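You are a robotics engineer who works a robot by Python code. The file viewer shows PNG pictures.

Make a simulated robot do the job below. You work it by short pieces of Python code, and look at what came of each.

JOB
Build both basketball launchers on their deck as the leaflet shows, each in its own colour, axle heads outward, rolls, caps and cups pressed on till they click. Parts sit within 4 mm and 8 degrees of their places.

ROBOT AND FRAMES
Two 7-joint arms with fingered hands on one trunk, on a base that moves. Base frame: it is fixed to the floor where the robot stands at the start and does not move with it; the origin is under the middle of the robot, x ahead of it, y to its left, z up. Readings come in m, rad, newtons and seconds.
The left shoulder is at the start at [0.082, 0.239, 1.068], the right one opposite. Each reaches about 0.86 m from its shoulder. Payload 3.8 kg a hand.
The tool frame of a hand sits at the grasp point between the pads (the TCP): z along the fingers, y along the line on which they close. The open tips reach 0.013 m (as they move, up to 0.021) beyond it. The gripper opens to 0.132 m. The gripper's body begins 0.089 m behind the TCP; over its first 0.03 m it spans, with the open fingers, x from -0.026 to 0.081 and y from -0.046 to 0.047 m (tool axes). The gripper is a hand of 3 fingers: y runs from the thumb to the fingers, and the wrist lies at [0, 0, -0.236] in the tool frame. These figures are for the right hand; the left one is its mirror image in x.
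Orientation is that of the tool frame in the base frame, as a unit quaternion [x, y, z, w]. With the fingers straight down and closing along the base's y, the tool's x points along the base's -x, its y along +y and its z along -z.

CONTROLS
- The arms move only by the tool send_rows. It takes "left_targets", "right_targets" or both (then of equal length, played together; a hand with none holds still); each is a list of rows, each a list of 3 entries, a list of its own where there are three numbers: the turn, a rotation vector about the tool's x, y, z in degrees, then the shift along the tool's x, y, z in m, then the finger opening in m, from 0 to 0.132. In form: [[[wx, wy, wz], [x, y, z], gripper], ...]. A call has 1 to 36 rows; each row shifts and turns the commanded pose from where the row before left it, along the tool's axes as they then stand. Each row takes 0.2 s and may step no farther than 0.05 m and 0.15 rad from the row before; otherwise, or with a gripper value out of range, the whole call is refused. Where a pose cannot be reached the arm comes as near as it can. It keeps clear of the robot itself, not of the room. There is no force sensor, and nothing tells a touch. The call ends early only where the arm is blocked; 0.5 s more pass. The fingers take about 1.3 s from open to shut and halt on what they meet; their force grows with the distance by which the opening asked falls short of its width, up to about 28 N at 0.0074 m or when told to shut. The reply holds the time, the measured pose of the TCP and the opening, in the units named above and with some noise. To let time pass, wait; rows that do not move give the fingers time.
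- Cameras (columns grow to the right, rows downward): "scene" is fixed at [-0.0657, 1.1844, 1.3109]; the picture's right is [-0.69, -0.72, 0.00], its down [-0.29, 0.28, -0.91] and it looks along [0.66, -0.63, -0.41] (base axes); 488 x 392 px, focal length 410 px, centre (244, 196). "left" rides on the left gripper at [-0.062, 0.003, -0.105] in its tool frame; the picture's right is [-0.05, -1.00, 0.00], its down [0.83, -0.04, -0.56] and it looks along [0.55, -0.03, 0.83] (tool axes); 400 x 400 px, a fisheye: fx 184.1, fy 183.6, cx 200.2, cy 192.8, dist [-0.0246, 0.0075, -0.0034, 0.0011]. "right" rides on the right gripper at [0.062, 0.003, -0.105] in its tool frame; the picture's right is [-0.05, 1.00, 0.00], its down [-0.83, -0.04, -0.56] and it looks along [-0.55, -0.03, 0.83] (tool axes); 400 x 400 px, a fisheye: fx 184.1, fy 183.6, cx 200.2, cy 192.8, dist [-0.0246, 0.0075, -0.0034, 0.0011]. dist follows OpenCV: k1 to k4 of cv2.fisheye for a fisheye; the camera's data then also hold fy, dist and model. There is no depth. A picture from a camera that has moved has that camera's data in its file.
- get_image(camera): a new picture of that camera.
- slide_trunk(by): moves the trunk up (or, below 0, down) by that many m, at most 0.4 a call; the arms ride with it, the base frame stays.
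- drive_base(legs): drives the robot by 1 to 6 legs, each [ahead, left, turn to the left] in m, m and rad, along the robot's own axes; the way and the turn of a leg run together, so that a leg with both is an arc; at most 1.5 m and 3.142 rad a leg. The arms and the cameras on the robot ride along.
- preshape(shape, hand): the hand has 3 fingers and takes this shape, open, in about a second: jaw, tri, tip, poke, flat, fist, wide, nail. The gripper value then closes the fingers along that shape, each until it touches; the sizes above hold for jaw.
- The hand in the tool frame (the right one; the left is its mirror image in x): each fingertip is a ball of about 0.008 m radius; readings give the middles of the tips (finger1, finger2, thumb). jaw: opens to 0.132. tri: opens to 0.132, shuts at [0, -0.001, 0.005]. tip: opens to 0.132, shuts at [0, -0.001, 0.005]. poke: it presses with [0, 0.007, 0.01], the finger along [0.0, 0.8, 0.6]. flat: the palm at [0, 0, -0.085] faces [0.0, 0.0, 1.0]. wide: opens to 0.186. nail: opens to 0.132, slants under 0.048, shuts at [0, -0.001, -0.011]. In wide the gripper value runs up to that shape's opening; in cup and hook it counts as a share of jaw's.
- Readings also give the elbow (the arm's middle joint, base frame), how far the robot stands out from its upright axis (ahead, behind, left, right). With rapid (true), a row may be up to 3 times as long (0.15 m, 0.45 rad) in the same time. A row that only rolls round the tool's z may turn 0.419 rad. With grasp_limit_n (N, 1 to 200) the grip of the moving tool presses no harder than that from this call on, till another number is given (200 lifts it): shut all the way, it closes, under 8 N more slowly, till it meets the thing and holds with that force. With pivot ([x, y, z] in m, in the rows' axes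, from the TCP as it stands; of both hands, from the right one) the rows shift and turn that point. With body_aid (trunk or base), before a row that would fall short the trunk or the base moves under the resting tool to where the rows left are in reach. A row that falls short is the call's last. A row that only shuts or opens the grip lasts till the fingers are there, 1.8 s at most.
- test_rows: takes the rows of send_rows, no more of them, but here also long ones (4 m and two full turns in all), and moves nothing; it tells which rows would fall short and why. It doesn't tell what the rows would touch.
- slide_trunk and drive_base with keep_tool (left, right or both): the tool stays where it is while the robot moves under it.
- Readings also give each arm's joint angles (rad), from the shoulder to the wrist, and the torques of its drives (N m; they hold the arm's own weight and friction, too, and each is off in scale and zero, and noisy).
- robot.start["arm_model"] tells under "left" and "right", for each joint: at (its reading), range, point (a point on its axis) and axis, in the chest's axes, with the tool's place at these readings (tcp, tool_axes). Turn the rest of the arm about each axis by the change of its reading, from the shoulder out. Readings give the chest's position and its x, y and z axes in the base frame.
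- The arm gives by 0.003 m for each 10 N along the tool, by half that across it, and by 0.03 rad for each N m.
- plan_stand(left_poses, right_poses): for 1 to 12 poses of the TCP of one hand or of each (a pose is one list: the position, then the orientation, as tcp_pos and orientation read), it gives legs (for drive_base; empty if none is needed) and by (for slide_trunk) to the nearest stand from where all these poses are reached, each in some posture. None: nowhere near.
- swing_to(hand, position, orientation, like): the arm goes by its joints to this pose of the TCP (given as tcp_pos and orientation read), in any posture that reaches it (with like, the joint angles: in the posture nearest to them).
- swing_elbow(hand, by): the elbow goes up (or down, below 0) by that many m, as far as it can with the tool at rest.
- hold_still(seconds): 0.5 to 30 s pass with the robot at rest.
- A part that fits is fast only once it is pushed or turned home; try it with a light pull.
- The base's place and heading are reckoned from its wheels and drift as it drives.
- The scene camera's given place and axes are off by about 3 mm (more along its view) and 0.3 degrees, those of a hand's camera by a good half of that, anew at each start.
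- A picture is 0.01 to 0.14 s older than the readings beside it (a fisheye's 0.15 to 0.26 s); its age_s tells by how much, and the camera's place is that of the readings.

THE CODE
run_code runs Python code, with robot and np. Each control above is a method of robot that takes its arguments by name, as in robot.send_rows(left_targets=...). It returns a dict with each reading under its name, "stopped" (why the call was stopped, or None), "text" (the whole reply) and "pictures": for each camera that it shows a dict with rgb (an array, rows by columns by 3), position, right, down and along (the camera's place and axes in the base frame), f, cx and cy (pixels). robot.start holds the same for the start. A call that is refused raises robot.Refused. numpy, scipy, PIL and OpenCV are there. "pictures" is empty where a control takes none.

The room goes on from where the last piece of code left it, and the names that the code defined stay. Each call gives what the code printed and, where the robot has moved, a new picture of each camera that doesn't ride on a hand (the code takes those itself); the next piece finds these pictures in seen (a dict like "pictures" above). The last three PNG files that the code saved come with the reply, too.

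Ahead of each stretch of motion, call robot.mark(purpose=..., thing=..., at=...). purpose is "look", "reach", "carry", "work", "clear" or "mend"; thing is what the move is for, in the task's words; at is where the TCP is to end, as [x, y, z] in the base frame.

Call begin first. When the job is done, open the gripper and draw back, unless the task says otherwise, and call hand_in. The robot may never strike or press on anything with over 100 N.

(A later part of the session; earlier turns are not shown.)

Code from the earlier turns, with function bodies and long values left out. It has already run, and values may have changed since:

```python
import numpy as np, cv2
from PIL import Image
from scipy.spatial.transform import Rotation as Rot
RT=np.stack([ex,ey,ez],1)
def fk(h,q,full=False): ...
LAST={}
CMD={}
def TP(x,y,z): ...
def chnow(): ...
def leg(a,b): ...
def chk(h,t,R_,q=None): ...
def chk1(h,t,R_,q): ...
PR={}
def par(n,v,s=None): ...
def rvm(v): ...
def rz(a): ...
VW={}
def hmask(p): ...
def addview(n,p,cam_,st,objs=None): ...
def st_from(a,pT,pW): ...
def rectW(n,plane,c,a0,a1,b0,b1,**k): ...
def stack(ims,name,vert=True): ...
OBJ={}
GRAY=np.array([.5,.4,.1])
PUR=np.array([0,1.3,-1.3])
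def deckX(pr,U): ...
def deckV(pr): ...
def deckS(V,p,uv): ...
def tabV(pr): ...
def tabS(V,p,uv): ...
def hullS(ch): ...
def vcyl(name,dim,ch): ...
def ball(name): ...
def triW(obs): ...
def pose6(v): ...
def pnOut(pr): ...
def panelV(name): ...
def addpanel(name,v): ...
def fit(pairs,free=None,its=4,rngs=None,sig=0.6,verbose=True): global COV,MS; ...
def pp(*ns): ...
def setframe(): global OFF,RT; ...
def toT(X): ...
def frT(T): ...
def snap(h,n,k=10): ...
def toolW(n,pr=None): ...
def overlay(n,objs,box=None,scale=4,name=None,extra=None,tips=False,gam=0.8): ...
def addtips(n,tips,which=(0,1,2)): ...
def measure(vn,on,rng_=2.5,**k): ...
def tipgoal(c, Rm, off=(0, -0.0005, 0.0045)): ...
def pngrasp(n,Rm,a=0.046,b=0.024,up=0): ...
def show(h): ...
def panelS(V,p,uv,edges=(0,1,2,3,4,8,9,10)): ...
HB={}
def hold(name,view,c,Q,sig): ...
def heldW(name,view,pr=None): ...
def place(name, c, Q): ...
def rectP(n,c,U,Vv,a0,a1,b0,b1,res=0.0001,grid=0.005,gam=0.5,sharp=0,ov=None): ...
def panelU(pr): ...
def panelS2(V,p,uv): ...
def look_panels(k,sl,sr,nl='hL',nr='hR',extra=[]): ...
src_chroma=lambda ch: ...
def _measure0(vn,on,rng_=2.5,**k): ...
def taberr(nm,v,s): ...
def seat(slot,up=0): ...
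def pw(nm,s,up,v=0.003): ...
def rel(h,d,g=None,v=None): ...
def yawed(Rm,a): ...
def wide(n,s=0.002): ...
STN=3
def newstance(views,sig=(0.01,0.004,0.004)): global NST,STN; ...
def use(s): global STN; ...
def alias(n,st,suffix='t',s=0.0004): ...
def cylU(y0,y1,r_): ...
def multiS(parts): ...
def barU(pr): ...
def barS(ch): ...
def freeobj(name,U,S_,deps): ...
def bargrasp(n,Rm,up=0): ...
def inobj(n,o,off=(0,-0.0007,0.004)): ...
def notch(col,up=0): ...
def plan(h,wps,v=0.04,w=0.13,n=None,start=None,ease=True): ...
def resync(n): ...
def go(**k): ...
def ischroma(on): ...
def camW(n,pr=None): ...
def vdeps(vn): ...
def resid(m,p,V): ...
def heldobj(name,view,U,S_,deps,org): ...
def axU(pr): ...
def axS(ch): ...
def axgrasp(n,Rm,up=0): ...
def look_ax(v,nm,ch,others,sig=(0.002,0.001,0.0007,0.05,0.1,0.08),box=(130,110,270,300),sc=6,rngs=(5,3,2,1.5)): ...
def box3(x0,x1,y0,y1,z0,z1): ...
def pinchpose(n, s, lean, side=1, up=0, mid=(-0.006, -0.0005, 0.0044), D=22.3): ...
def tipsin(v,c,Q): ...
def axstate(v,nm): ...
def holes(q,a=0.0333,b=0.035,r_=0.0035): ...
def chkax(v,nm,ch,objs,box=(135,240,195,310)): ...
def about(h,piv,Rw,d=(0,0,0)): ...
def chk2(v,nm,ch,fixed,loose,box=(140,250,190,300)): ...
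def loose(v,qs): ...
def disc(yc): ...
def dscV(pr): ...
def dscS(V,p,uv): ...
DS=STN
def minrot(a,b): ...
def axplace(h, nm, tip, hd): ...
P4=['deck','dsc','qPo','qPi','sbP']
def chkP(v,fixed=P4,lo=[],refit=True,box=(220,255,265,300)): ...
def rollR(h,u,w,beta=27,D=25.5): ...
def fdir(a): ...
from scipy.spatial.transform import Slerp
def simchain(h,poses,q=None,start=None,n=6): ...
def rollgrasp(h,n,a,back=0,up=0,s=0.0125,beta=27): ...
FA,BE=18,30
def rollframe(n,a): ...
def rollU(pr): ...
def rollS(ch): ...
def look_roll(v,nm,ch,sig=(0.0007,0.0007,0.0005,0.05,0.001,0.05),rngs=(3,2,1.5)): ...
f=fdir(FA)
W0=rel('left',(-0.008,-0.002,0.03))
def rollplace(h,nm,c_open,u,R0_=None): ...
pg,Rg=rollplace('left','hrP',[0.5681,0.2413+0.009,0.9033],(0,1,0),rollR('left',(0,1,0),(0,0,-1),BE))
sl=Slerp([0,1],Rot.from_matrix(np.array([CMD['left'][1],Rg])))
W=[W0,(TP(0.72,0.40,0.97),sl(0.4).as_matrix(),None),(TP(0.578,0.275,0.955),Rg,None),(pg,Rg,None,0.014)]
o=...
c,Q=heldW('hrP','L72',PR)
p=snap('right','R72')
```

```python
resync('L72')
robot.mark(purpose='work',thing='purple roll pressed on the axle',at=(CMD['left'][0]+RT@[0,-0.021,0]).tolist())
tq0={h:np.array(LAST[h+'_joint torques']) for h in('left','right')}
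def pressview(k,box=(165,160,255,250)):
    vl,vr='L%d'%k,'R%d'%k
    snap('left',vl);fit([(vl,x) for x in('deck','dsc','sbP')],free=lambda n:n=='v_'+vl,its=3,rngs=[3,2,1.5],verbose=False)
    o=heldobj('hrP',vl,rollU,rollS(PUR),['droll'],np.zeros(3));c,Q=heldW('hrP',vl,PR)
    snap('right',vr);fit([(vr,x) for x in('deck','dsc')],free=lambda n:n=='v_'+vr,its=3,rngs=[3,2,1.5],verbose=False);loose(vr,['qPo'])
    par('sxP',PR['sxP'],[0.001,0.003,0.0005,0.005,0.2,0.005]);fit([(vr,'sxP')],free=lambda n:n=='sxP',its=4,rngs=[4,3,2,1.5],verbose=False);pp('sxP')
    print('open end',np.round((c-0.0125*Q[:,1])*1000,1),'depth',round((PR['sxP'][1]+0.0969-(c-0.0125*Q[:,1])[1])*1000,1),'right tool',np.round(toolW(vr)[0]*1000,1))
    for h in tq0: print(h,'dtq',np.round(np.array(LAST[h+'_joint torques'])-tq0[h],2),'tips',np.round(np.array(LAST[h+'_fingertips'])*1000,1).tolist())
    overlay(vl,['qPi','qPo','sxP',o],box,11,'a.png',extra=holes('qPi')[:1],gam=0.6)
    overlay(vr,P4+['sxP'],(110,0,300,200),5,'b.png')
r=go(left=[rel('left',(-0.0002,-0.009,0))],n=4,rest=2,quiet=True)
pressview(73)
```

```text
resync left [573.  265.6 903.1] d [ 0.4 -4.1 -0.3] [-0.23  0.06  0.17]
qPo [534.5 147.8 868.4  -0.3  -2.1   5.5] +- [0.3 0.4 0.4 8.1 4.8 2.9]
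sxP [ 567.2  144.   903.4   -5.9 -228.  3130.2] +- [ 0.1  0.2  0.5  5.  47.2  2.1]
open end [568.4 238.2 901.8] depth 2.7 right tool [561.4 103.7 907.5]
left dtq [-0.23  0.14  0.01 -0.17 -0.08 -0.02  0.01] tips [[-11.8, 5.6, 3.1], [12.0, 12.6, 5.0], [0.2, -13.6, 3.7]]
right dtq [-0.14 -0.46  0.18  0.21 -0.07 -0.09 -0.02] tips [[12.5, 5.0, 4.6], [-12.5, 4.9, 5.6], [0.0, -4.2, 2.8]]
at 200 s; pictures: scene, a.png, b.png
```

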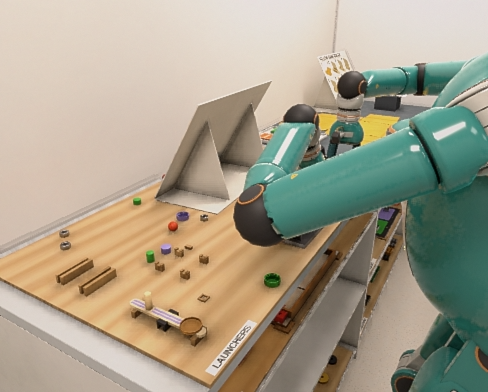

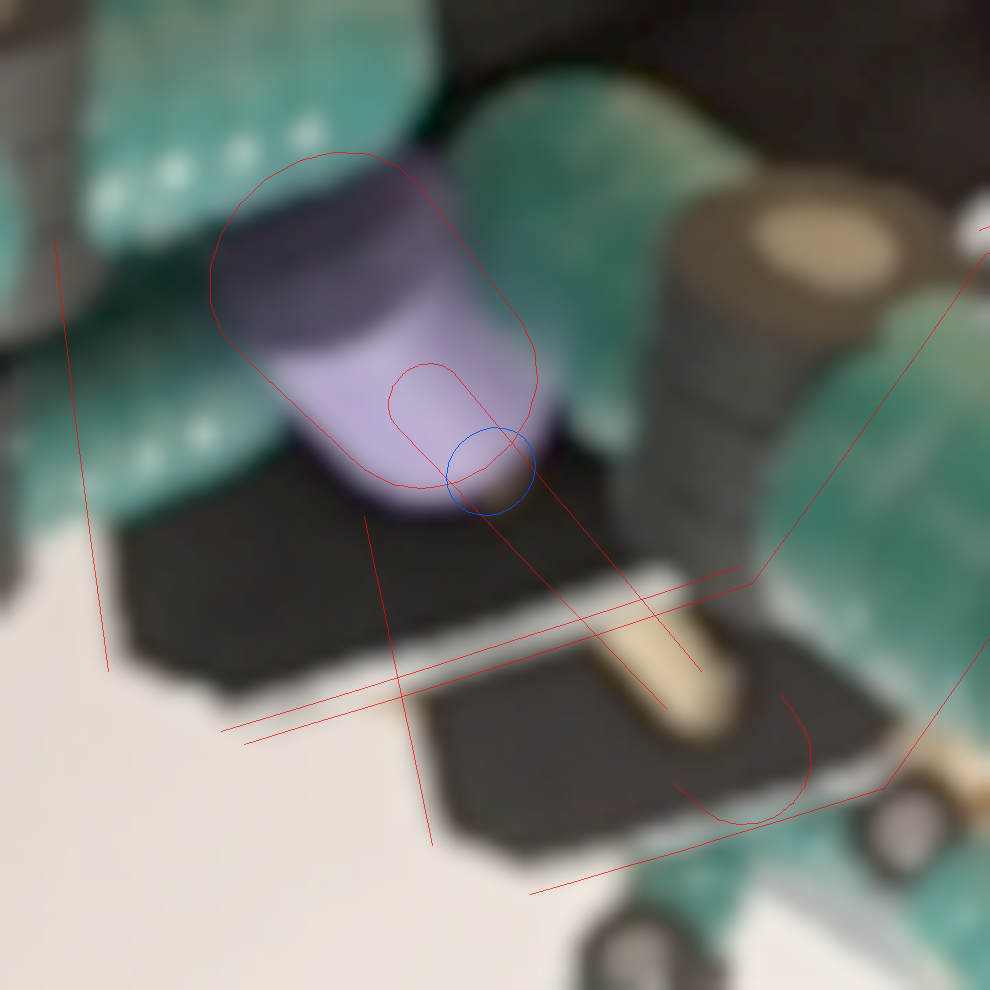

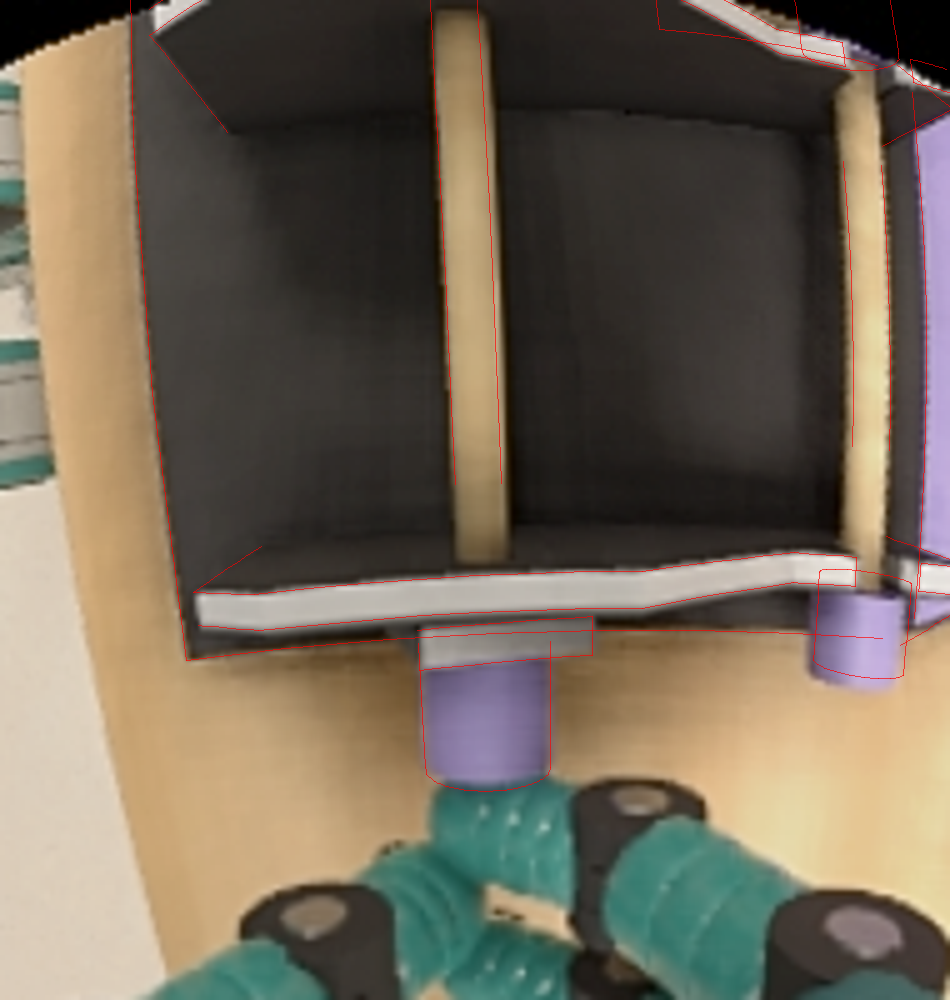

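```python
r=go(left=[rel('left',(-0.0002,-0.0005,0.0013)),rel('left',(-0.0002,-0.005,0.0013))],n=4,rest=2,quiet=True)
pressview(74)
```

```text
qPo [534.5 147.8 868.4  -2.3  -2.    5.5] +- [0.3 0.4 0.4 7.4 4.8 2.6]
sxP [ 567.2  144.3  903.4   -6.7 -229.4 3130.3] +- [ 0.1  0.2  0.5  5.  56.7  2.2]
open end [567.4 232.9 903.5] depth 8.3 right tool [561.3 103.8 907.5]
left dtq [ 0.05 -0.1   0.08 -0.14 -0.04 -0.02 -0.01] tips [[-11.7, 7.6, 3.9], [11.6, 12.8, 6.0], [0.2, -13.6, 3.7]]
right dtq [ 0.38 -0.03 -0.5   0.22 -0.06 -0.04 -0.09] tips [[12.5, 5.0, 4.6], [-12.5, 4.9, 5.6], [0.0, -4.2, 2.8]]
at 202 s; pictures: scene, a.png, b.png
```

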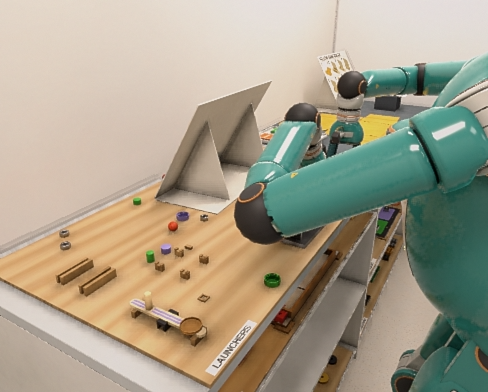

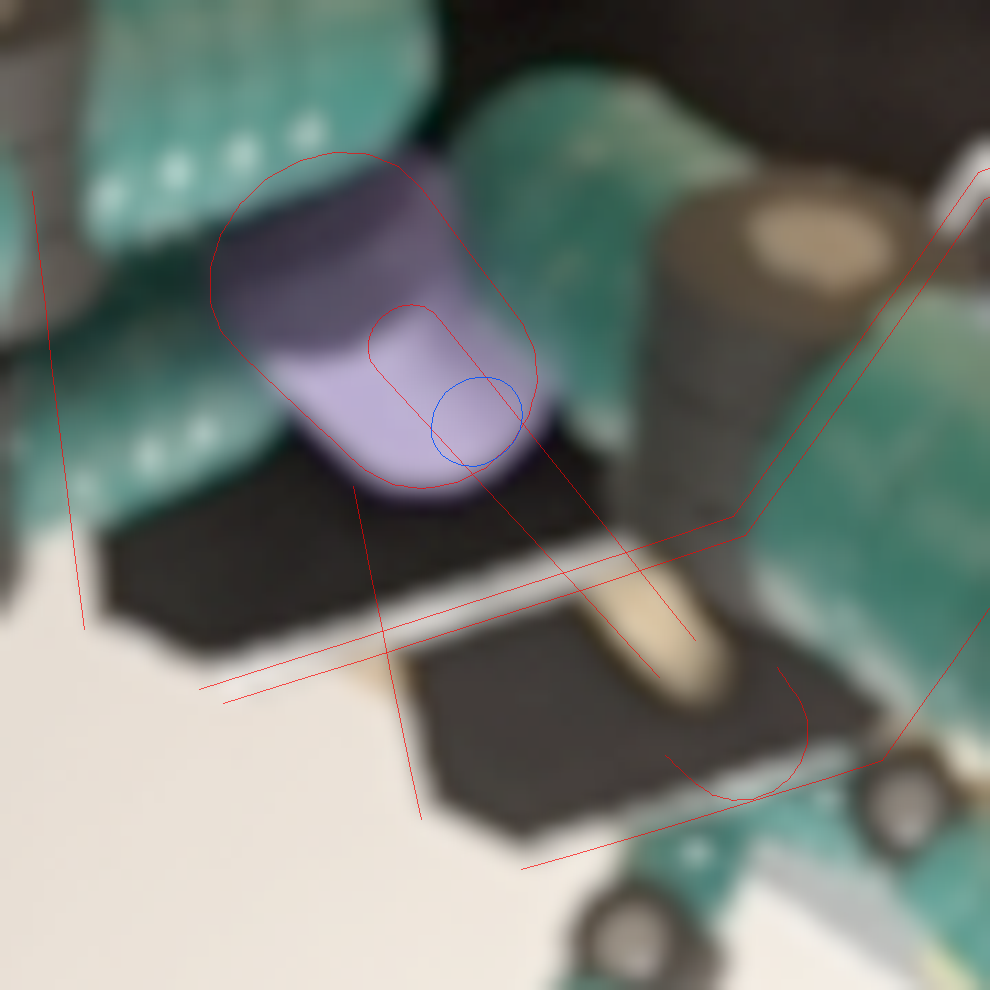

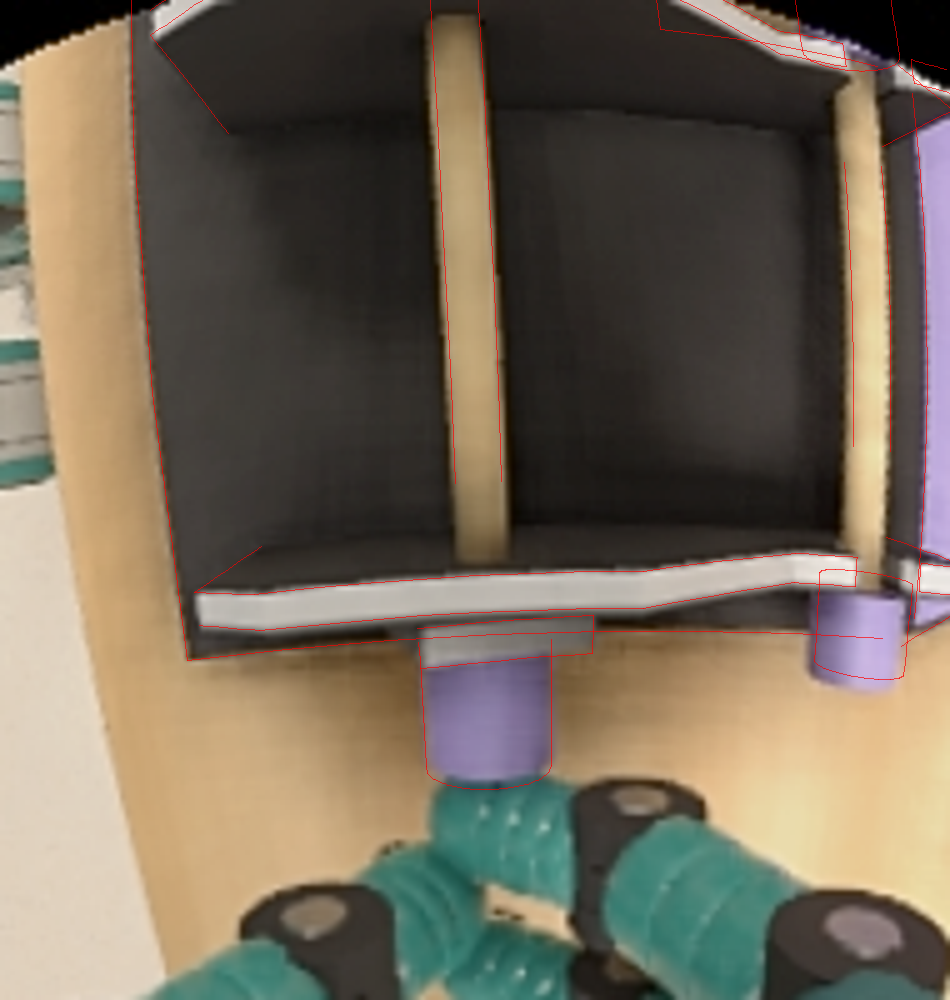

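```python
r=go(left=[rel('left',(0.0003,-0.006,0.0))],right=[rel('right',(0,0.001,0))],n=4,rest=2,quiet=True)
pressview(75)
```

```text
qPo [534.6 147.8 868.4  -7.4  -1.6   5.3] +- [0.3 0.4 0.4 8.  4.8 2.8]
sxP [ 568.1  144.5  903.5   -7.3 -242.5 3131.2] +- [ 0.1  0.2  0.5  5.  62.8  2.2]
open end [568.3 227.4 903.4] depth 14.0 right tool [561.7 104.8 907.2]
left dtq [ 0.3  -0.83  0.03 -0.14 -0.01 -0.28  0.02] tips [[-11.9, 8.2, 5.5], [11.6, 12.8, 6.0], [0.2, -13.6, 3.7]]
right dtq [ 0.5  -0.53 -0.21  0.14  0.11 -0.26 -0.07] tips [[12.5, 5.0, 4.6], [-12.5, 4.9, 5.6], [0.0, -4.2, 2.8]]
at 203 s; pictures: scene, a.png, b.png
```

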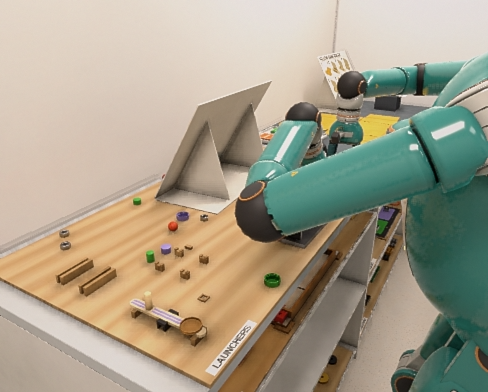

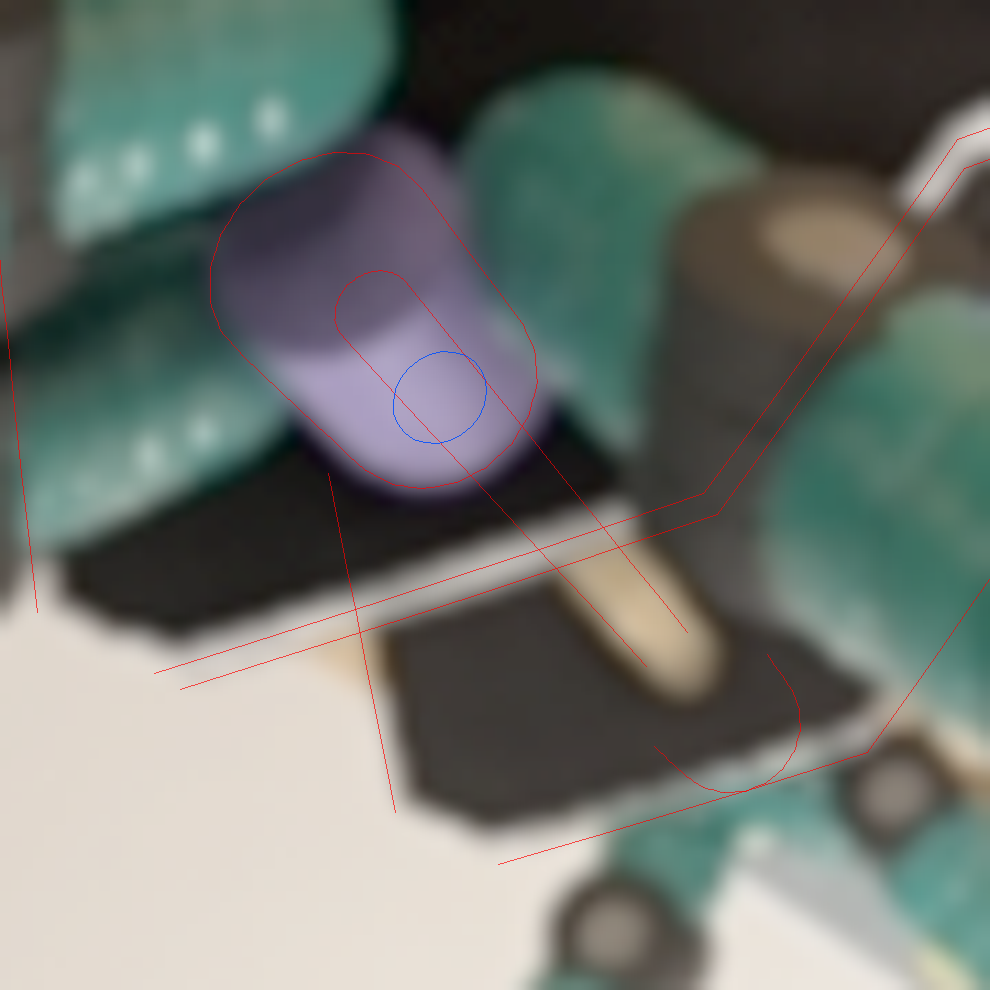

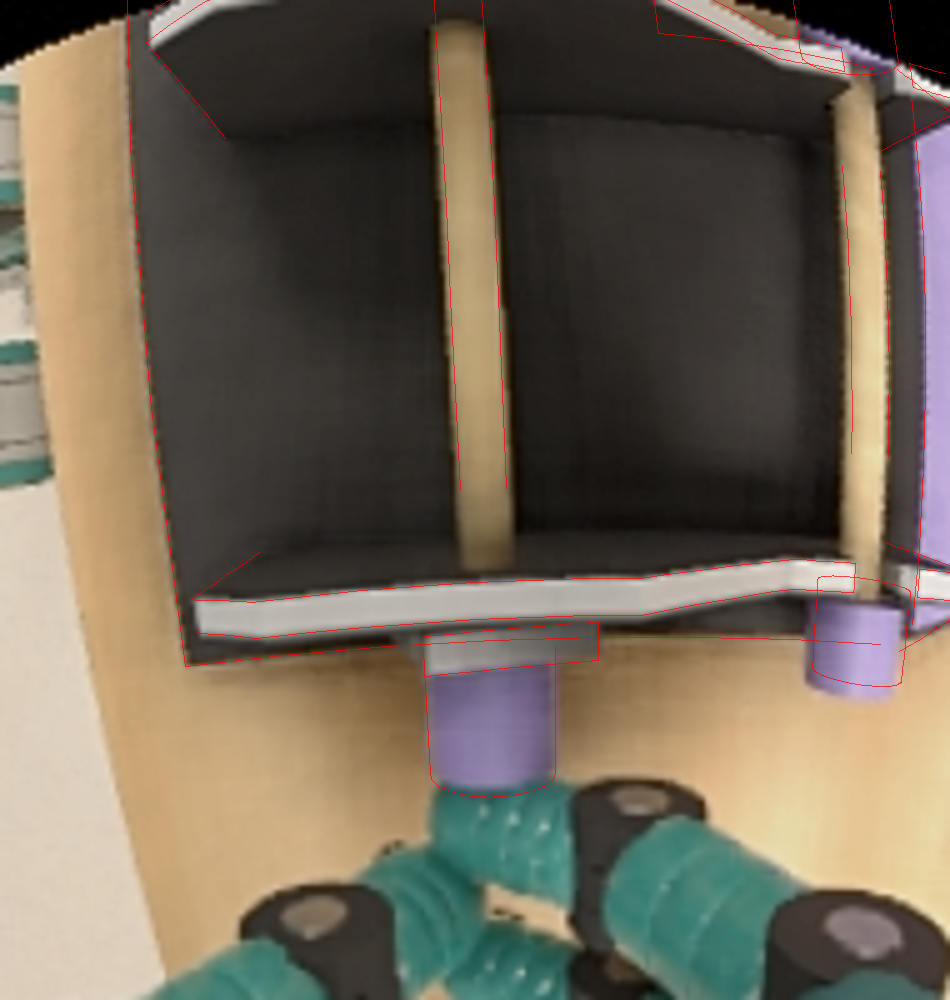

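```python
r=go(left=[rel('left',(0.0,-0.003,0.0))],right=[rel('right',(0,0.0025,0))],n=4,rest=2,quiet=True,grasp_limit_n=12)
pressview(76)
```

```text
qPo [534.6 147.9 868.5 -60.1  -1.8   6.1] +- [0.3 0.4 0.4 8.  4.9 2.8]
sxP [ 567.7  146.2  903.7   -7.7 -246.1 3131.2] +- [ 0.1  0.2  0.5  5.  41.4  2.4]
open end [568.7 224.9 903.4] depth 18.2 right tool [562.1 106.9 907.2]
left dtq [ 0.89 -2.26  0.21 -0.01  0.03 -0.67  0.02] tips [[-12.0, 10.4, 5.0], [11.4, 12.6, 5.0], [0.4, -11.7, 4.6]]
right dtq [ 0.4  -2.27  0.2   0.05  0.23 -0.7  -0.01] tips [[11.9, 4.0, 3.3], [-11.9, 5.1, 3.9], [-0.5, -1.9, 3.9]]
at 205 s; pictures: scene, a.png, b.png
```

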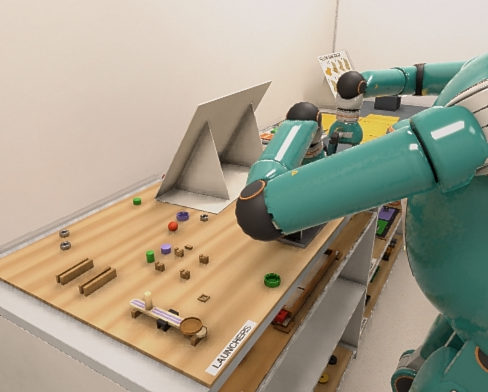

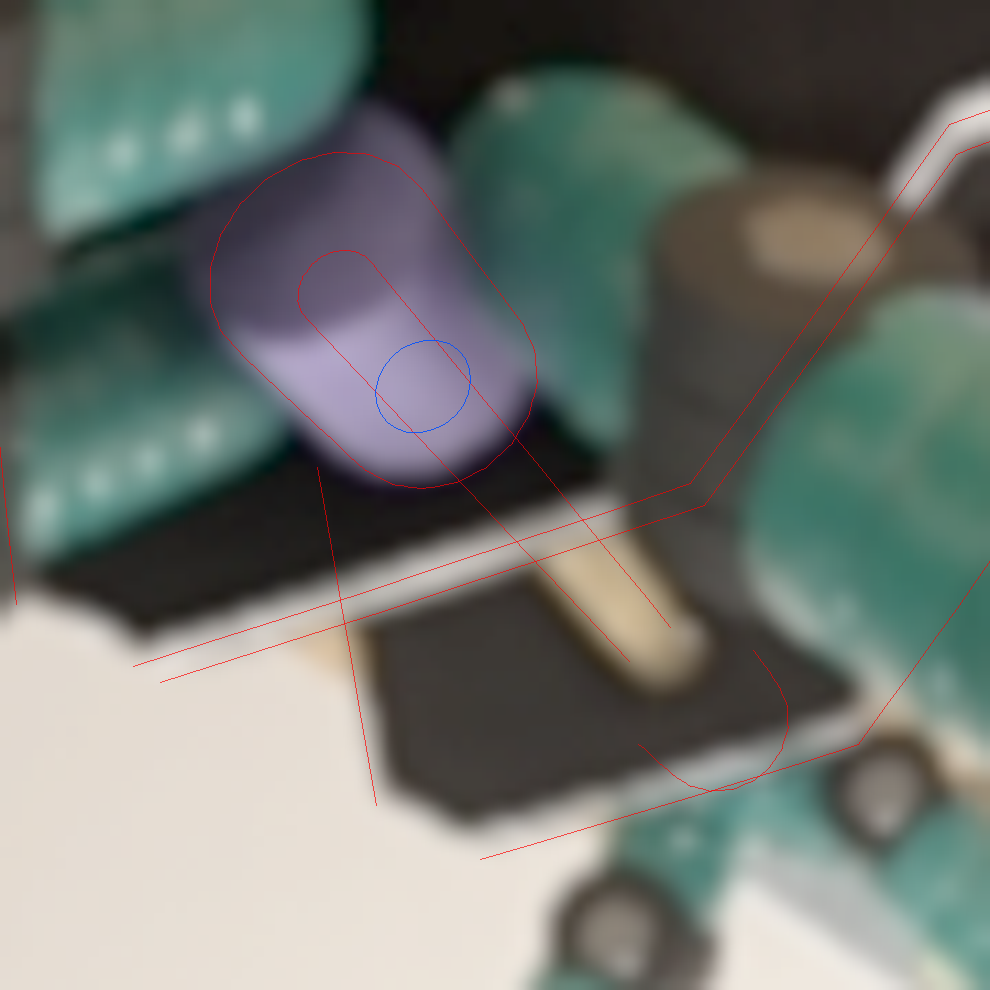

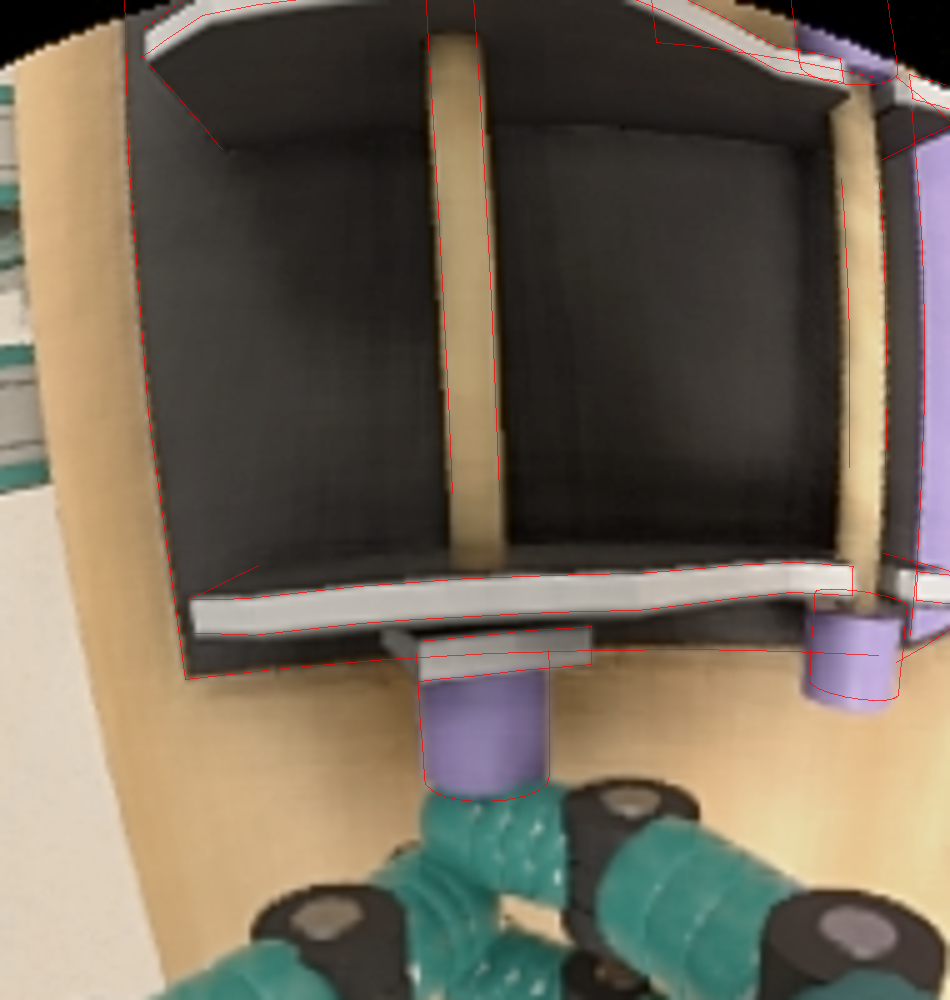

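```python
def force(h,t0):
    q=np.array(LAST[h+'_joint angles']);cp,cr=chnow();p0=fk(h,q)[0]
    J=np.array([(fk(h,q+1e-5*np.eye(7)[i])[0]-p0)/1e-5 for i in range(7)])@cr.T@RT
    d=np.array(LAST[h+'_joint torques'])-t0;w=1/np.array([.4,.4,.3,.3,.1,.1,.06])
    F=np.linalg.lstsq(J*w[:,None],d*w,rcond=None)[0];print(h,'F',np.round(F,1),'Jy',np.round(J[:,1],2),'res',np.round(d-J@F,2));return F
for h in tq0: force(h,tq0[h])
```

```text
left F [ 0.3 -3.9 -0.3] Jy [-0.11  0.42 -0.06 -0.1  -0.03  0.2  -0.  ] res [ 0.52 -0.72  0.02 -0.28 -0.01  0.1   0.02]
right F [ 0.2  3.4 -0.8] Jy [ 0.11 -0.41  0.11  0.15  0.07 -0.23  0.  ] res [ 0.23 -0.83  0.03 -0.38  0.02  0.08 -0.01]
at 205 s; pictures: none, as the robot has not moved
```

```python
r=go(left=[rel('left',(0.0,-0.004,0.0))],right=[rel('right',(0,0.002,0))],n=4,rest=2,quiet=True)
pressview(77)
for h in tq0: force(h,tq0[h])
```

```text
qPo [534.5 147.6 868.6   3.3  -1.8  16.6] +- [ 0.3  0.5  0.5 10.   4.9  4.3]
sxP [ 568.9  146.7  903.9   -8.  -294.7 3134. ] +- [ 0.1  0.3  0.5  5.  88.9  2.7]
open end [567.2 219.5 906.4] depth 24.1 right tool [564.2 110.9 907.7]
left dtq [ 0.21 -0.86  0.13  0.5   0.   -0.24  0.01] tips [[-11.8, 8.8, 4.6], [12.3, 11.7, 4.9], [-0.2, -9.5, 3.6]]
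right dtq [ 0.23 -0.39  0.83 -0.27  0.06 -0.22  0.05] tips [[11.9, 4.0, 3.3], [-11.9, 5.1, 3.9], [-0.5, -1.9, 3.9]]
left F [-0.2 -1.2  0.3] Jy [-0.11  0.42 -0.06 -0.1  -0.02  0.2  -0.  ] res [-0.01 -0.26 -0.02  0.28 -0.07  0.04  0.01]
right F [0.3 0.9 1.3] Jy [ 0.11 -0.41  0.11  0.15  0.07 -0.23  0.  ] res [-0.36 -0.12  0.32 -0.4   0.05  0.01  0.05]
at 207 s; pictures: scene, a.png, b.png
```

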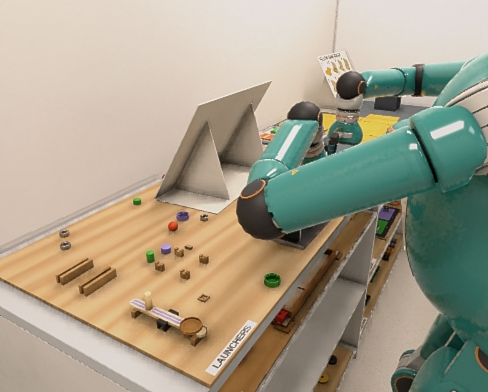

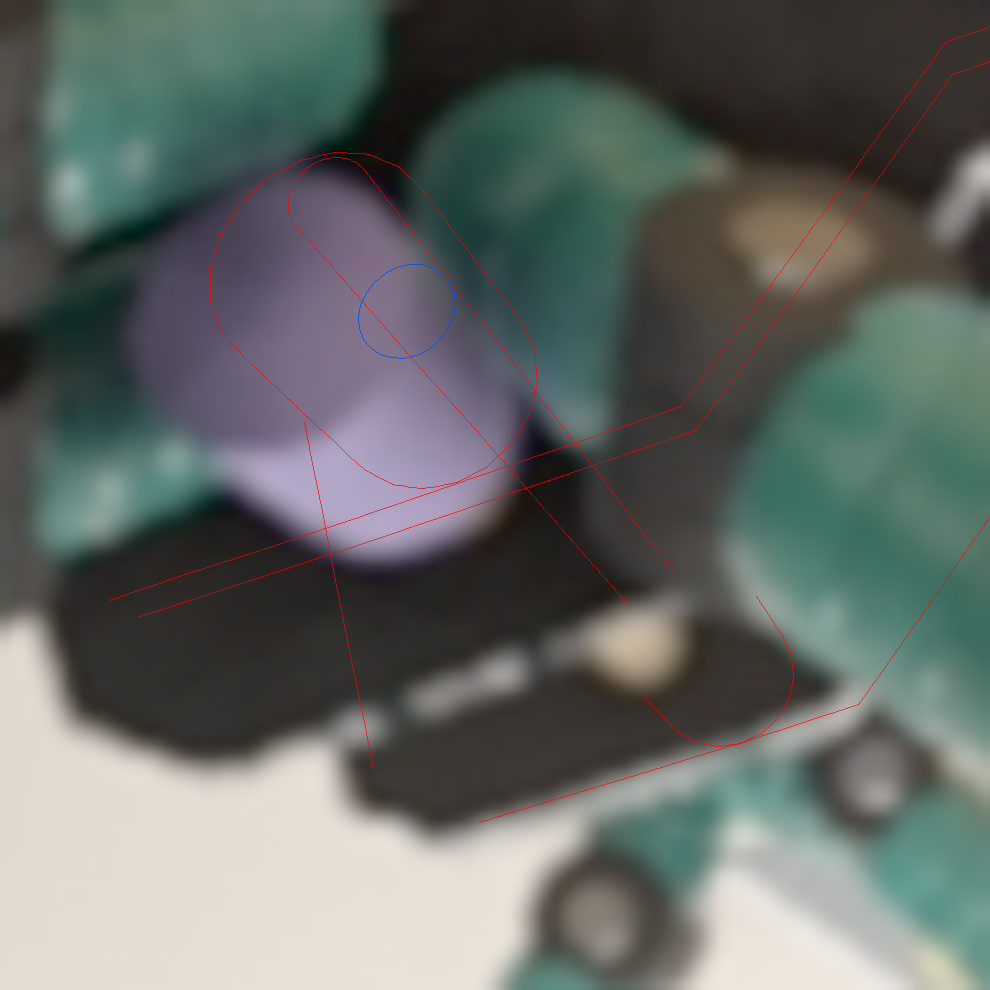

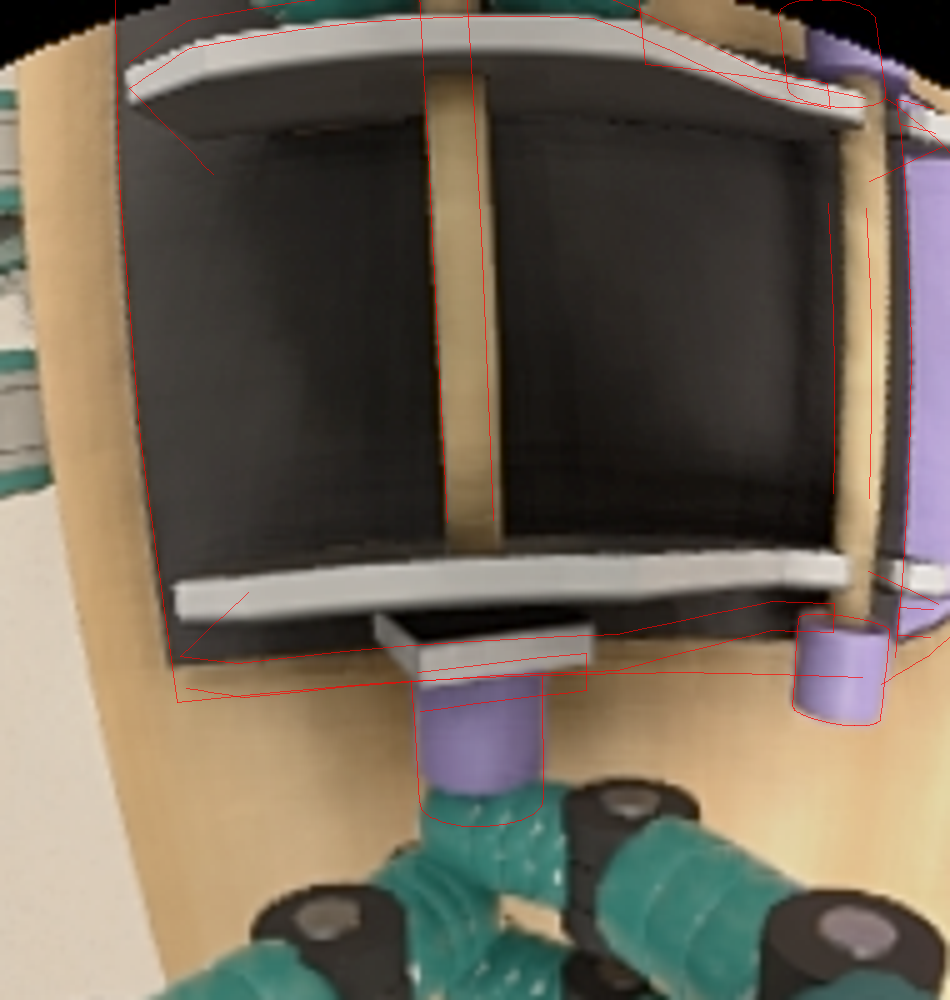

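```python
PR['v_L77'][:]=0;PR['v_R77'][:]=0
overlay('L77',['deck','dsc'],(80,80,340,340),4,'a.png',gam=0.6)
overlay('R77',['deck','dsc'],(60,0,340,260),4,'b.png',gam=0.6)
show('left');show('right')
print(toolW('L76')[0],toolW('L77')[0],toolW('R76')[0],toolW('R77')[0]);print(PR['v_L76'],PR['v_R76'])
print(PR['tb'])
```

```text
left t 206.9 at [572.9 241.2 903.6] err [ 0.   2.6 -0.8] rot [-0.08  0.04 -0.07] grip 0.0044 
    q [1.108, 0.503, -0.941, 1.932, -1.929, 1.365, 0.976] tq [14.44, 1.83, 5.93, 2.84, 0.14, -0.67, 0.02] 
    tips [[-11.8, 8.8, 4.6], [12.3, 11.7, 4.9], [-0.2, -9.5, 3.6]]
right t 206.9 at [562.5 112.1 908.5] err [0.4 1.5 0.8] rot [ 0.12 -0.14  0.04] grip 0.0003 
    q [1.08, 1.164, -0.935, 2.236, -1.728, 1.616, -1.871] tq [11.62, 6.27, 5.8, 0.89, 0.14, -0.33, -0.03] 
    tips [[11.9, 4.0, 3.3], [-11.9, 5.1, 3.9], [-0.5, -1.9, 3.9]]
[0.573  0.2444 0.9034] [0.572  0.2402 0.9041] [0.5621 0.1069 0.9072] [0.5627 0.1122 0.9079]
[ 0.0011 -0.0004 -0.0009  0.0001 -0.0007 -0.0021] [-0.0004 -0.0018 -0.001  -0.002   0.0011 -0.0009]
[ 0.009   0.03    0.0591  0.0869  0.0006 -0.0088]
at 207 s; pictures: a.png, b.png
```

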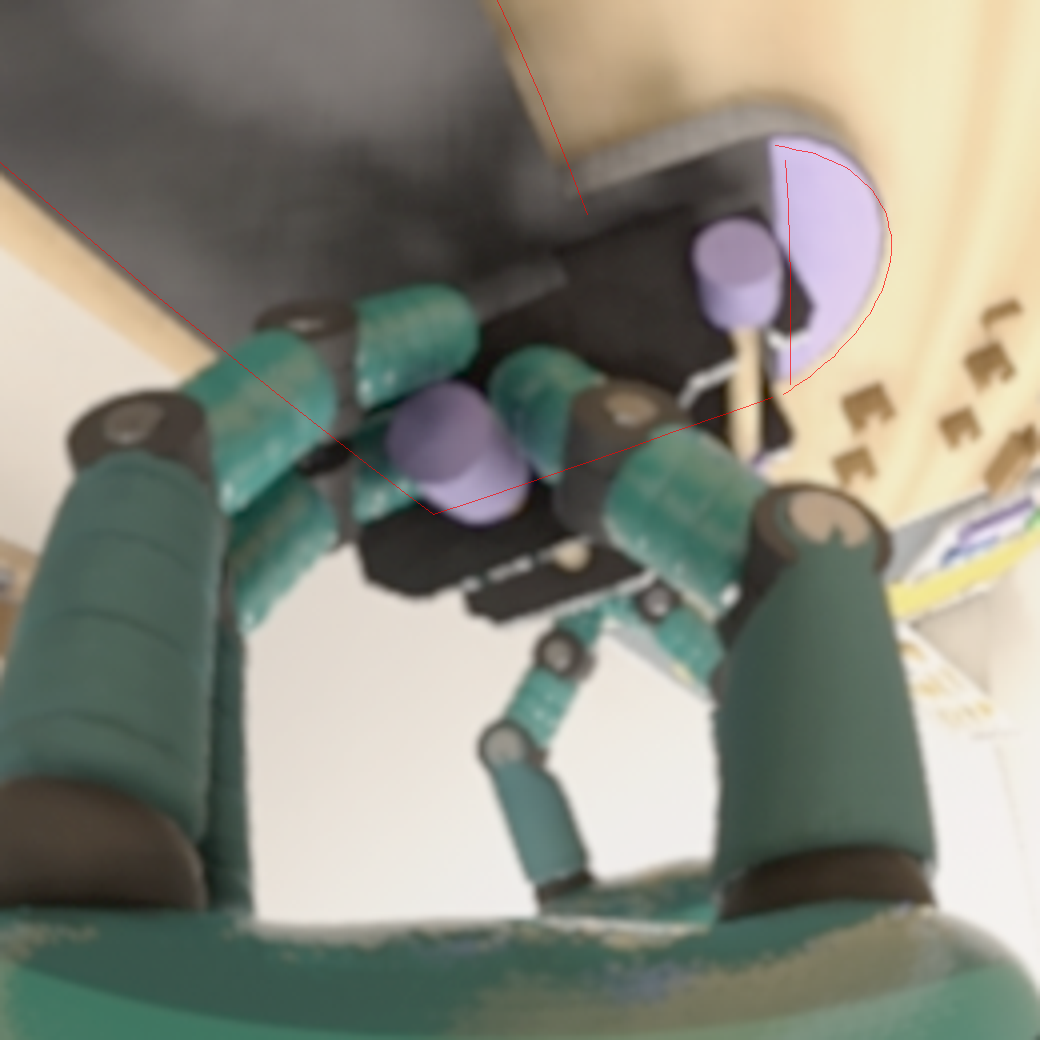

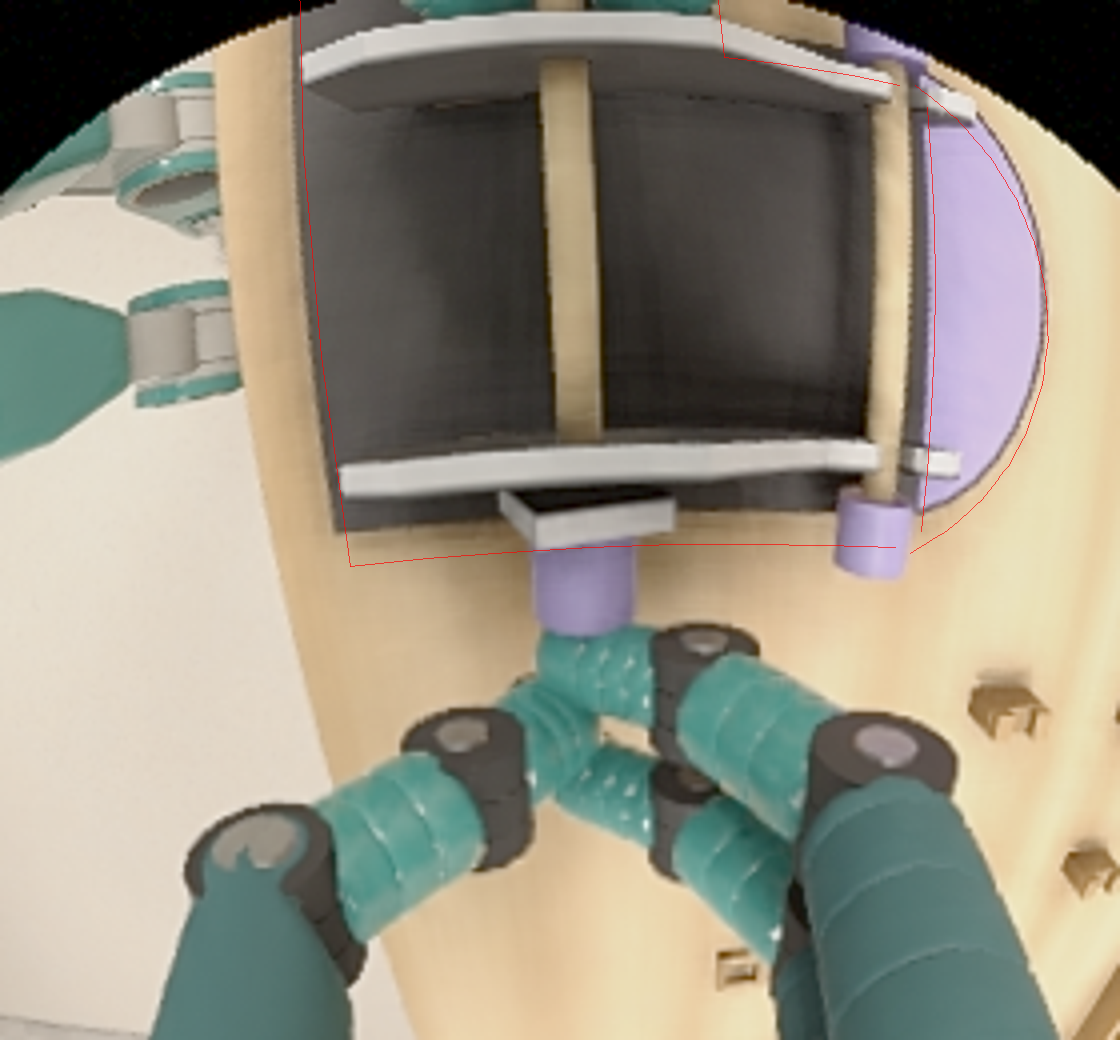

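```python
newstance(['L77','R77'],sig=(0.02,0.01,0.01));DS=STN
PR['st%d'%DS][2]-=0.005
fit([(v,x) for v in('L77','R77') for x in('deck','dsc')],free=lambda n:n=='st%d'%DS,its=5,rngs=[5,4,3,2,1.5]);setframe()
fit([(v,x) for v in('L77','R77') for x in('deck','dsc')],free=lambda n:n in('st%d'%DS,'v_L77','v_R77'),its=2,rngs=[2,1.5]);setframe();print(PR['st%d'%DS])
PR['qPo']=np.array([0.5346,0.1475,0.8684,0,0,0.003]);loose('R77',['qPo'])
# corners picked by hand in both views
A=triW([('R77',60+303/4-.5,68/4-.5,1),('L77',80+366/4-.5,80+575/4-.5,1)]);print('near top corner',A)
par('qPi',[0.5347,0.2225,0.876,0.25,0,0],[0.002,0.004,0.005,0.2,0.1,0.03])
def tabs(q):
    c,Q=pose6(PR[q]);a0,a1,a2,a3,_,d=PR['tb'];P=np.array([[0,0],[a0,0],[a0,d],[a1,d],[a1,0],[a2,0],[a2,d],[a3,d],[a3,0],[PR['pn'][0],0]])
    return [c+np.c_[P[:,0],np.full(10,s*.002),P[:,1]]@Q.T for s in(1,-1)]
fit([('R77','qPi')],free=lambda n:n=='qPi',its=5,rngs=[8,6,4,2,1.5]);pp('qPi')
overlay('L77',['deck','dsc','qPi','qPo'],(140,100,320,260),6,'a.png',gam=0.5,extra=tabs('qPi')[:1])
overlay('R77',['deck','dsc','qPi','qPo'],(110,0,330,180),5,'b.png',gam=0.5,extra=tabs('qPi')[1:])
```

```text
L77 deck:29/0.67 dsc:28/0.52 | dv [0. 0. 0. 0. 0. 0.]
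R77 deck:86/0.36 dsc:41/1.08 | dv [0. 0. 0. 0. 0. 0.]
L77 deck:51/0.10 dsc:30/0.29 | dv [ 0.3  0.2 -0.2  0.5  0.1  0.6]
R77 deck:85/0.19 dsc:40/0.46 | dv [-0.3 -0.2 -0.9 -0.5  0.9 -0.1]
[ 0.2688  0.0053 -0.0211]
qPo [534.8 147.6 868.6 -69.   -0.4   2.3] +- [0.4 0.5 0.5 9.3 4.9 2.9]
near top corner (array([0.5379, 0.2115, 0.9173]), [array([0.8, 0.1]), array([-0.5,  0.3])])
R77 qPi:92/0.09 | dv [-0.3 -0.2 -0.9 -0.5  0.9 -0.1]
qPi [535.4 218.9 878.6 206.4  36.4  -0.2] +- [ 0.4  0.5  1.3  8.7 20.1  3.5]
at 207 s; pictures: a.png, b.png
```

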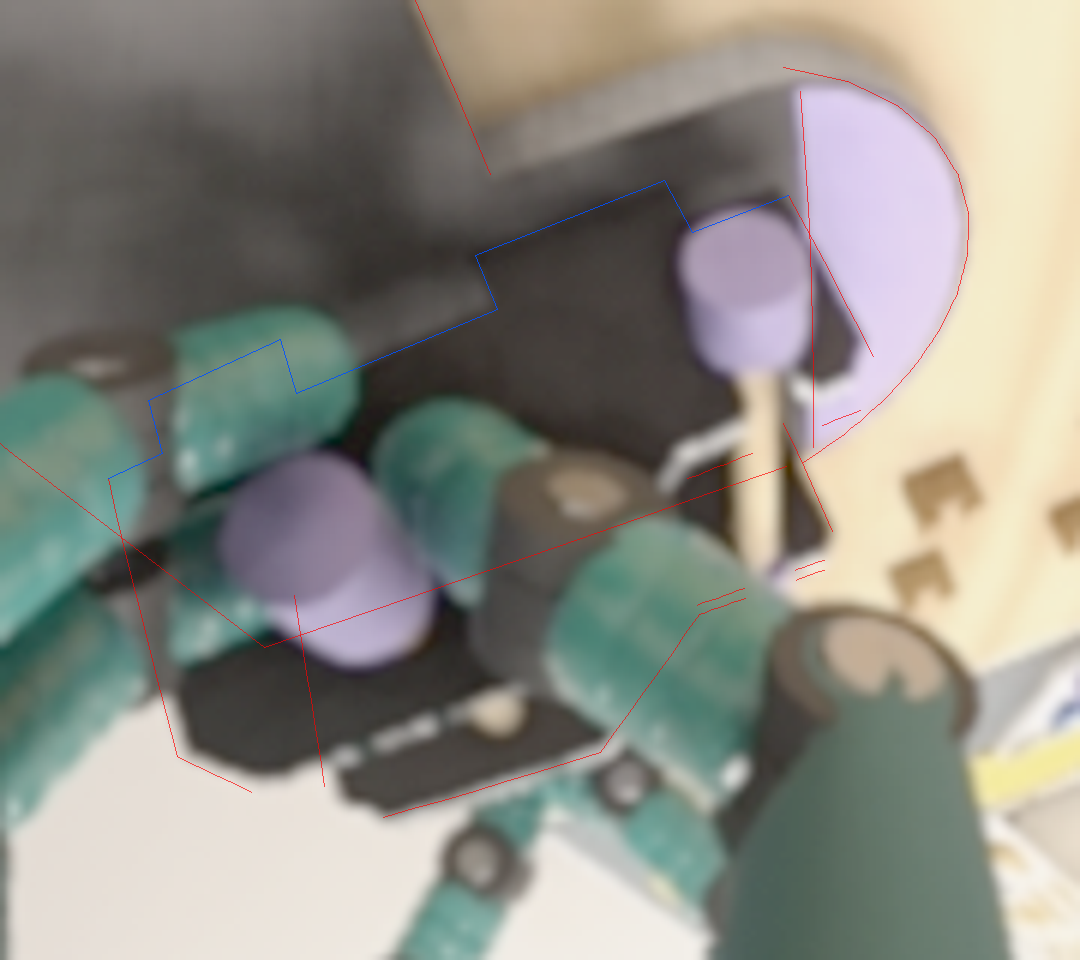

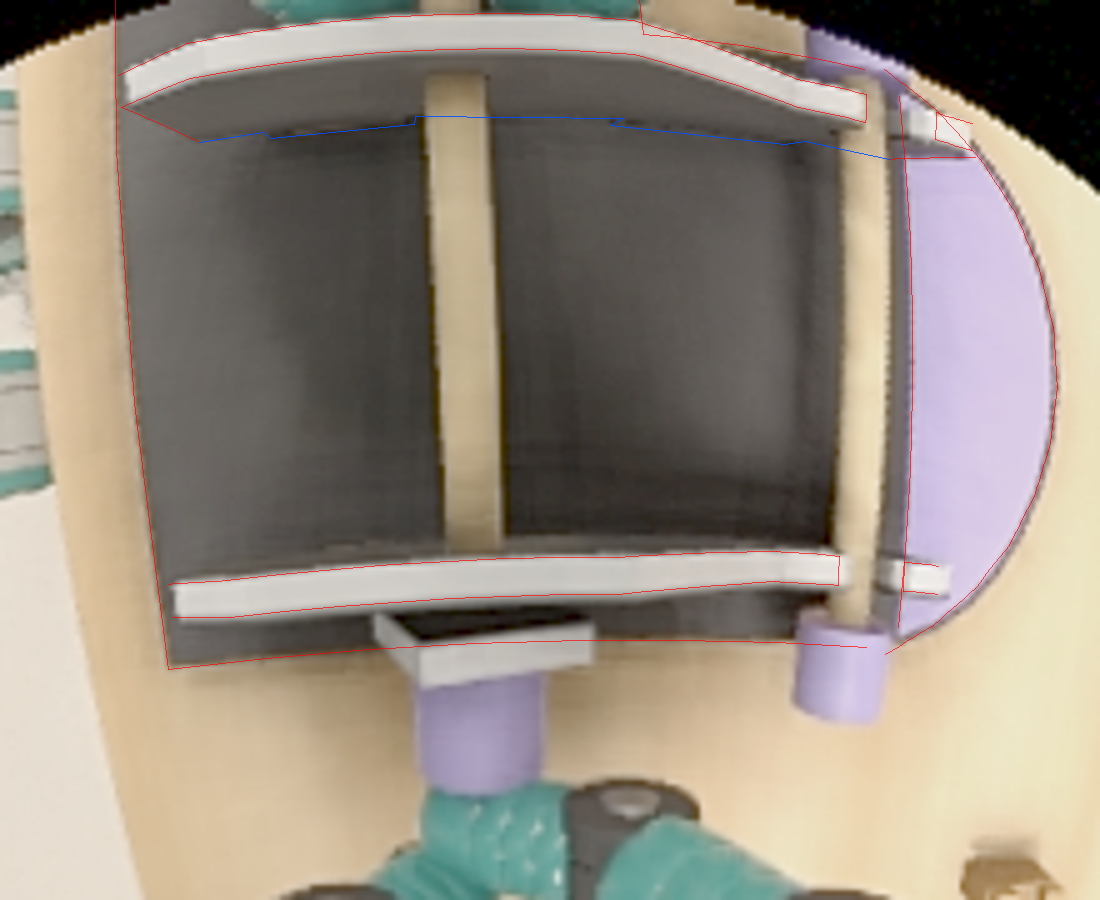

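```python
def silS(V,p,uv):
    n=len(V)//4;return [(e,(e+1)%n,2*n+e,GRAY) for e in (0,1,2,4,8,9,10)]
OBJ['qPiS']=(OBJ['qPi'][0],OBJ['qPi'][1],silS)
par('qPi',PR['qPi']+[0,0.002,-0.003,0,0,0],[0.002,0.004,0.005,0.2,0.1,0.03])
fit([('R77','qPi'),('L77','qPiS')],free=lambda n:n=='qPi',its=5,rngs=[4,3,2,2,1.5]);pp('qPi')
print(np.round(tabs('qPi')[0]*1000,1).tolist());print(holes('qPi')[0].mean(0),holes('qPo')[1].mean(0))
overlay('L77',['qPiS'],(150,115,300,245),8,'a.png',gam=0.4,extra=tabs('qPi')[:1]+[[[0.5347+a,0.2225+s*0.0023,0.8688] for a in(0.009,0.087)] for s in(1,)])
overlay('R77',['qPi'],(125,0,315,60),7,'b.png',gam=0.5,extra=tabs('qPi')[1:])
overlay('L77',[],(150,115,300,245),8,'c.png',gam=0.4)
```

```text
R77 qPi:91/0.11 | dv [-0.3 -0.2 -0.9 -0.5  0.9 -0.1]
L77 qPiS:43/0.22 | dv [ 0.3  0.2 -0.2  0.5  0.1  0.6]
qPi [535.  219.2 878.4 208.2  63.8   4.6] +- [0.2 0.4 0.2 8.7 4.2 3.2]
[[534.9, 221.1, 878.8], [543.9, 221.3, 878.3], [543.4, 223.1, 869.7], [564.3, 223.5, 868.4], [564.9, 221.7, 876.9], [593.9, 222.2, 875.1], [593.3, 224.0, 866.5], [621.1, 224.5, 864.8], [621.6, 222.7, 873.4], [635.9, 222.9, 872.5]]
[0.5706 0.2145 0.9109] [0.5682 0.1481 0.9037]
at 207 s; pictures: a.png, b.png, c.png
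```

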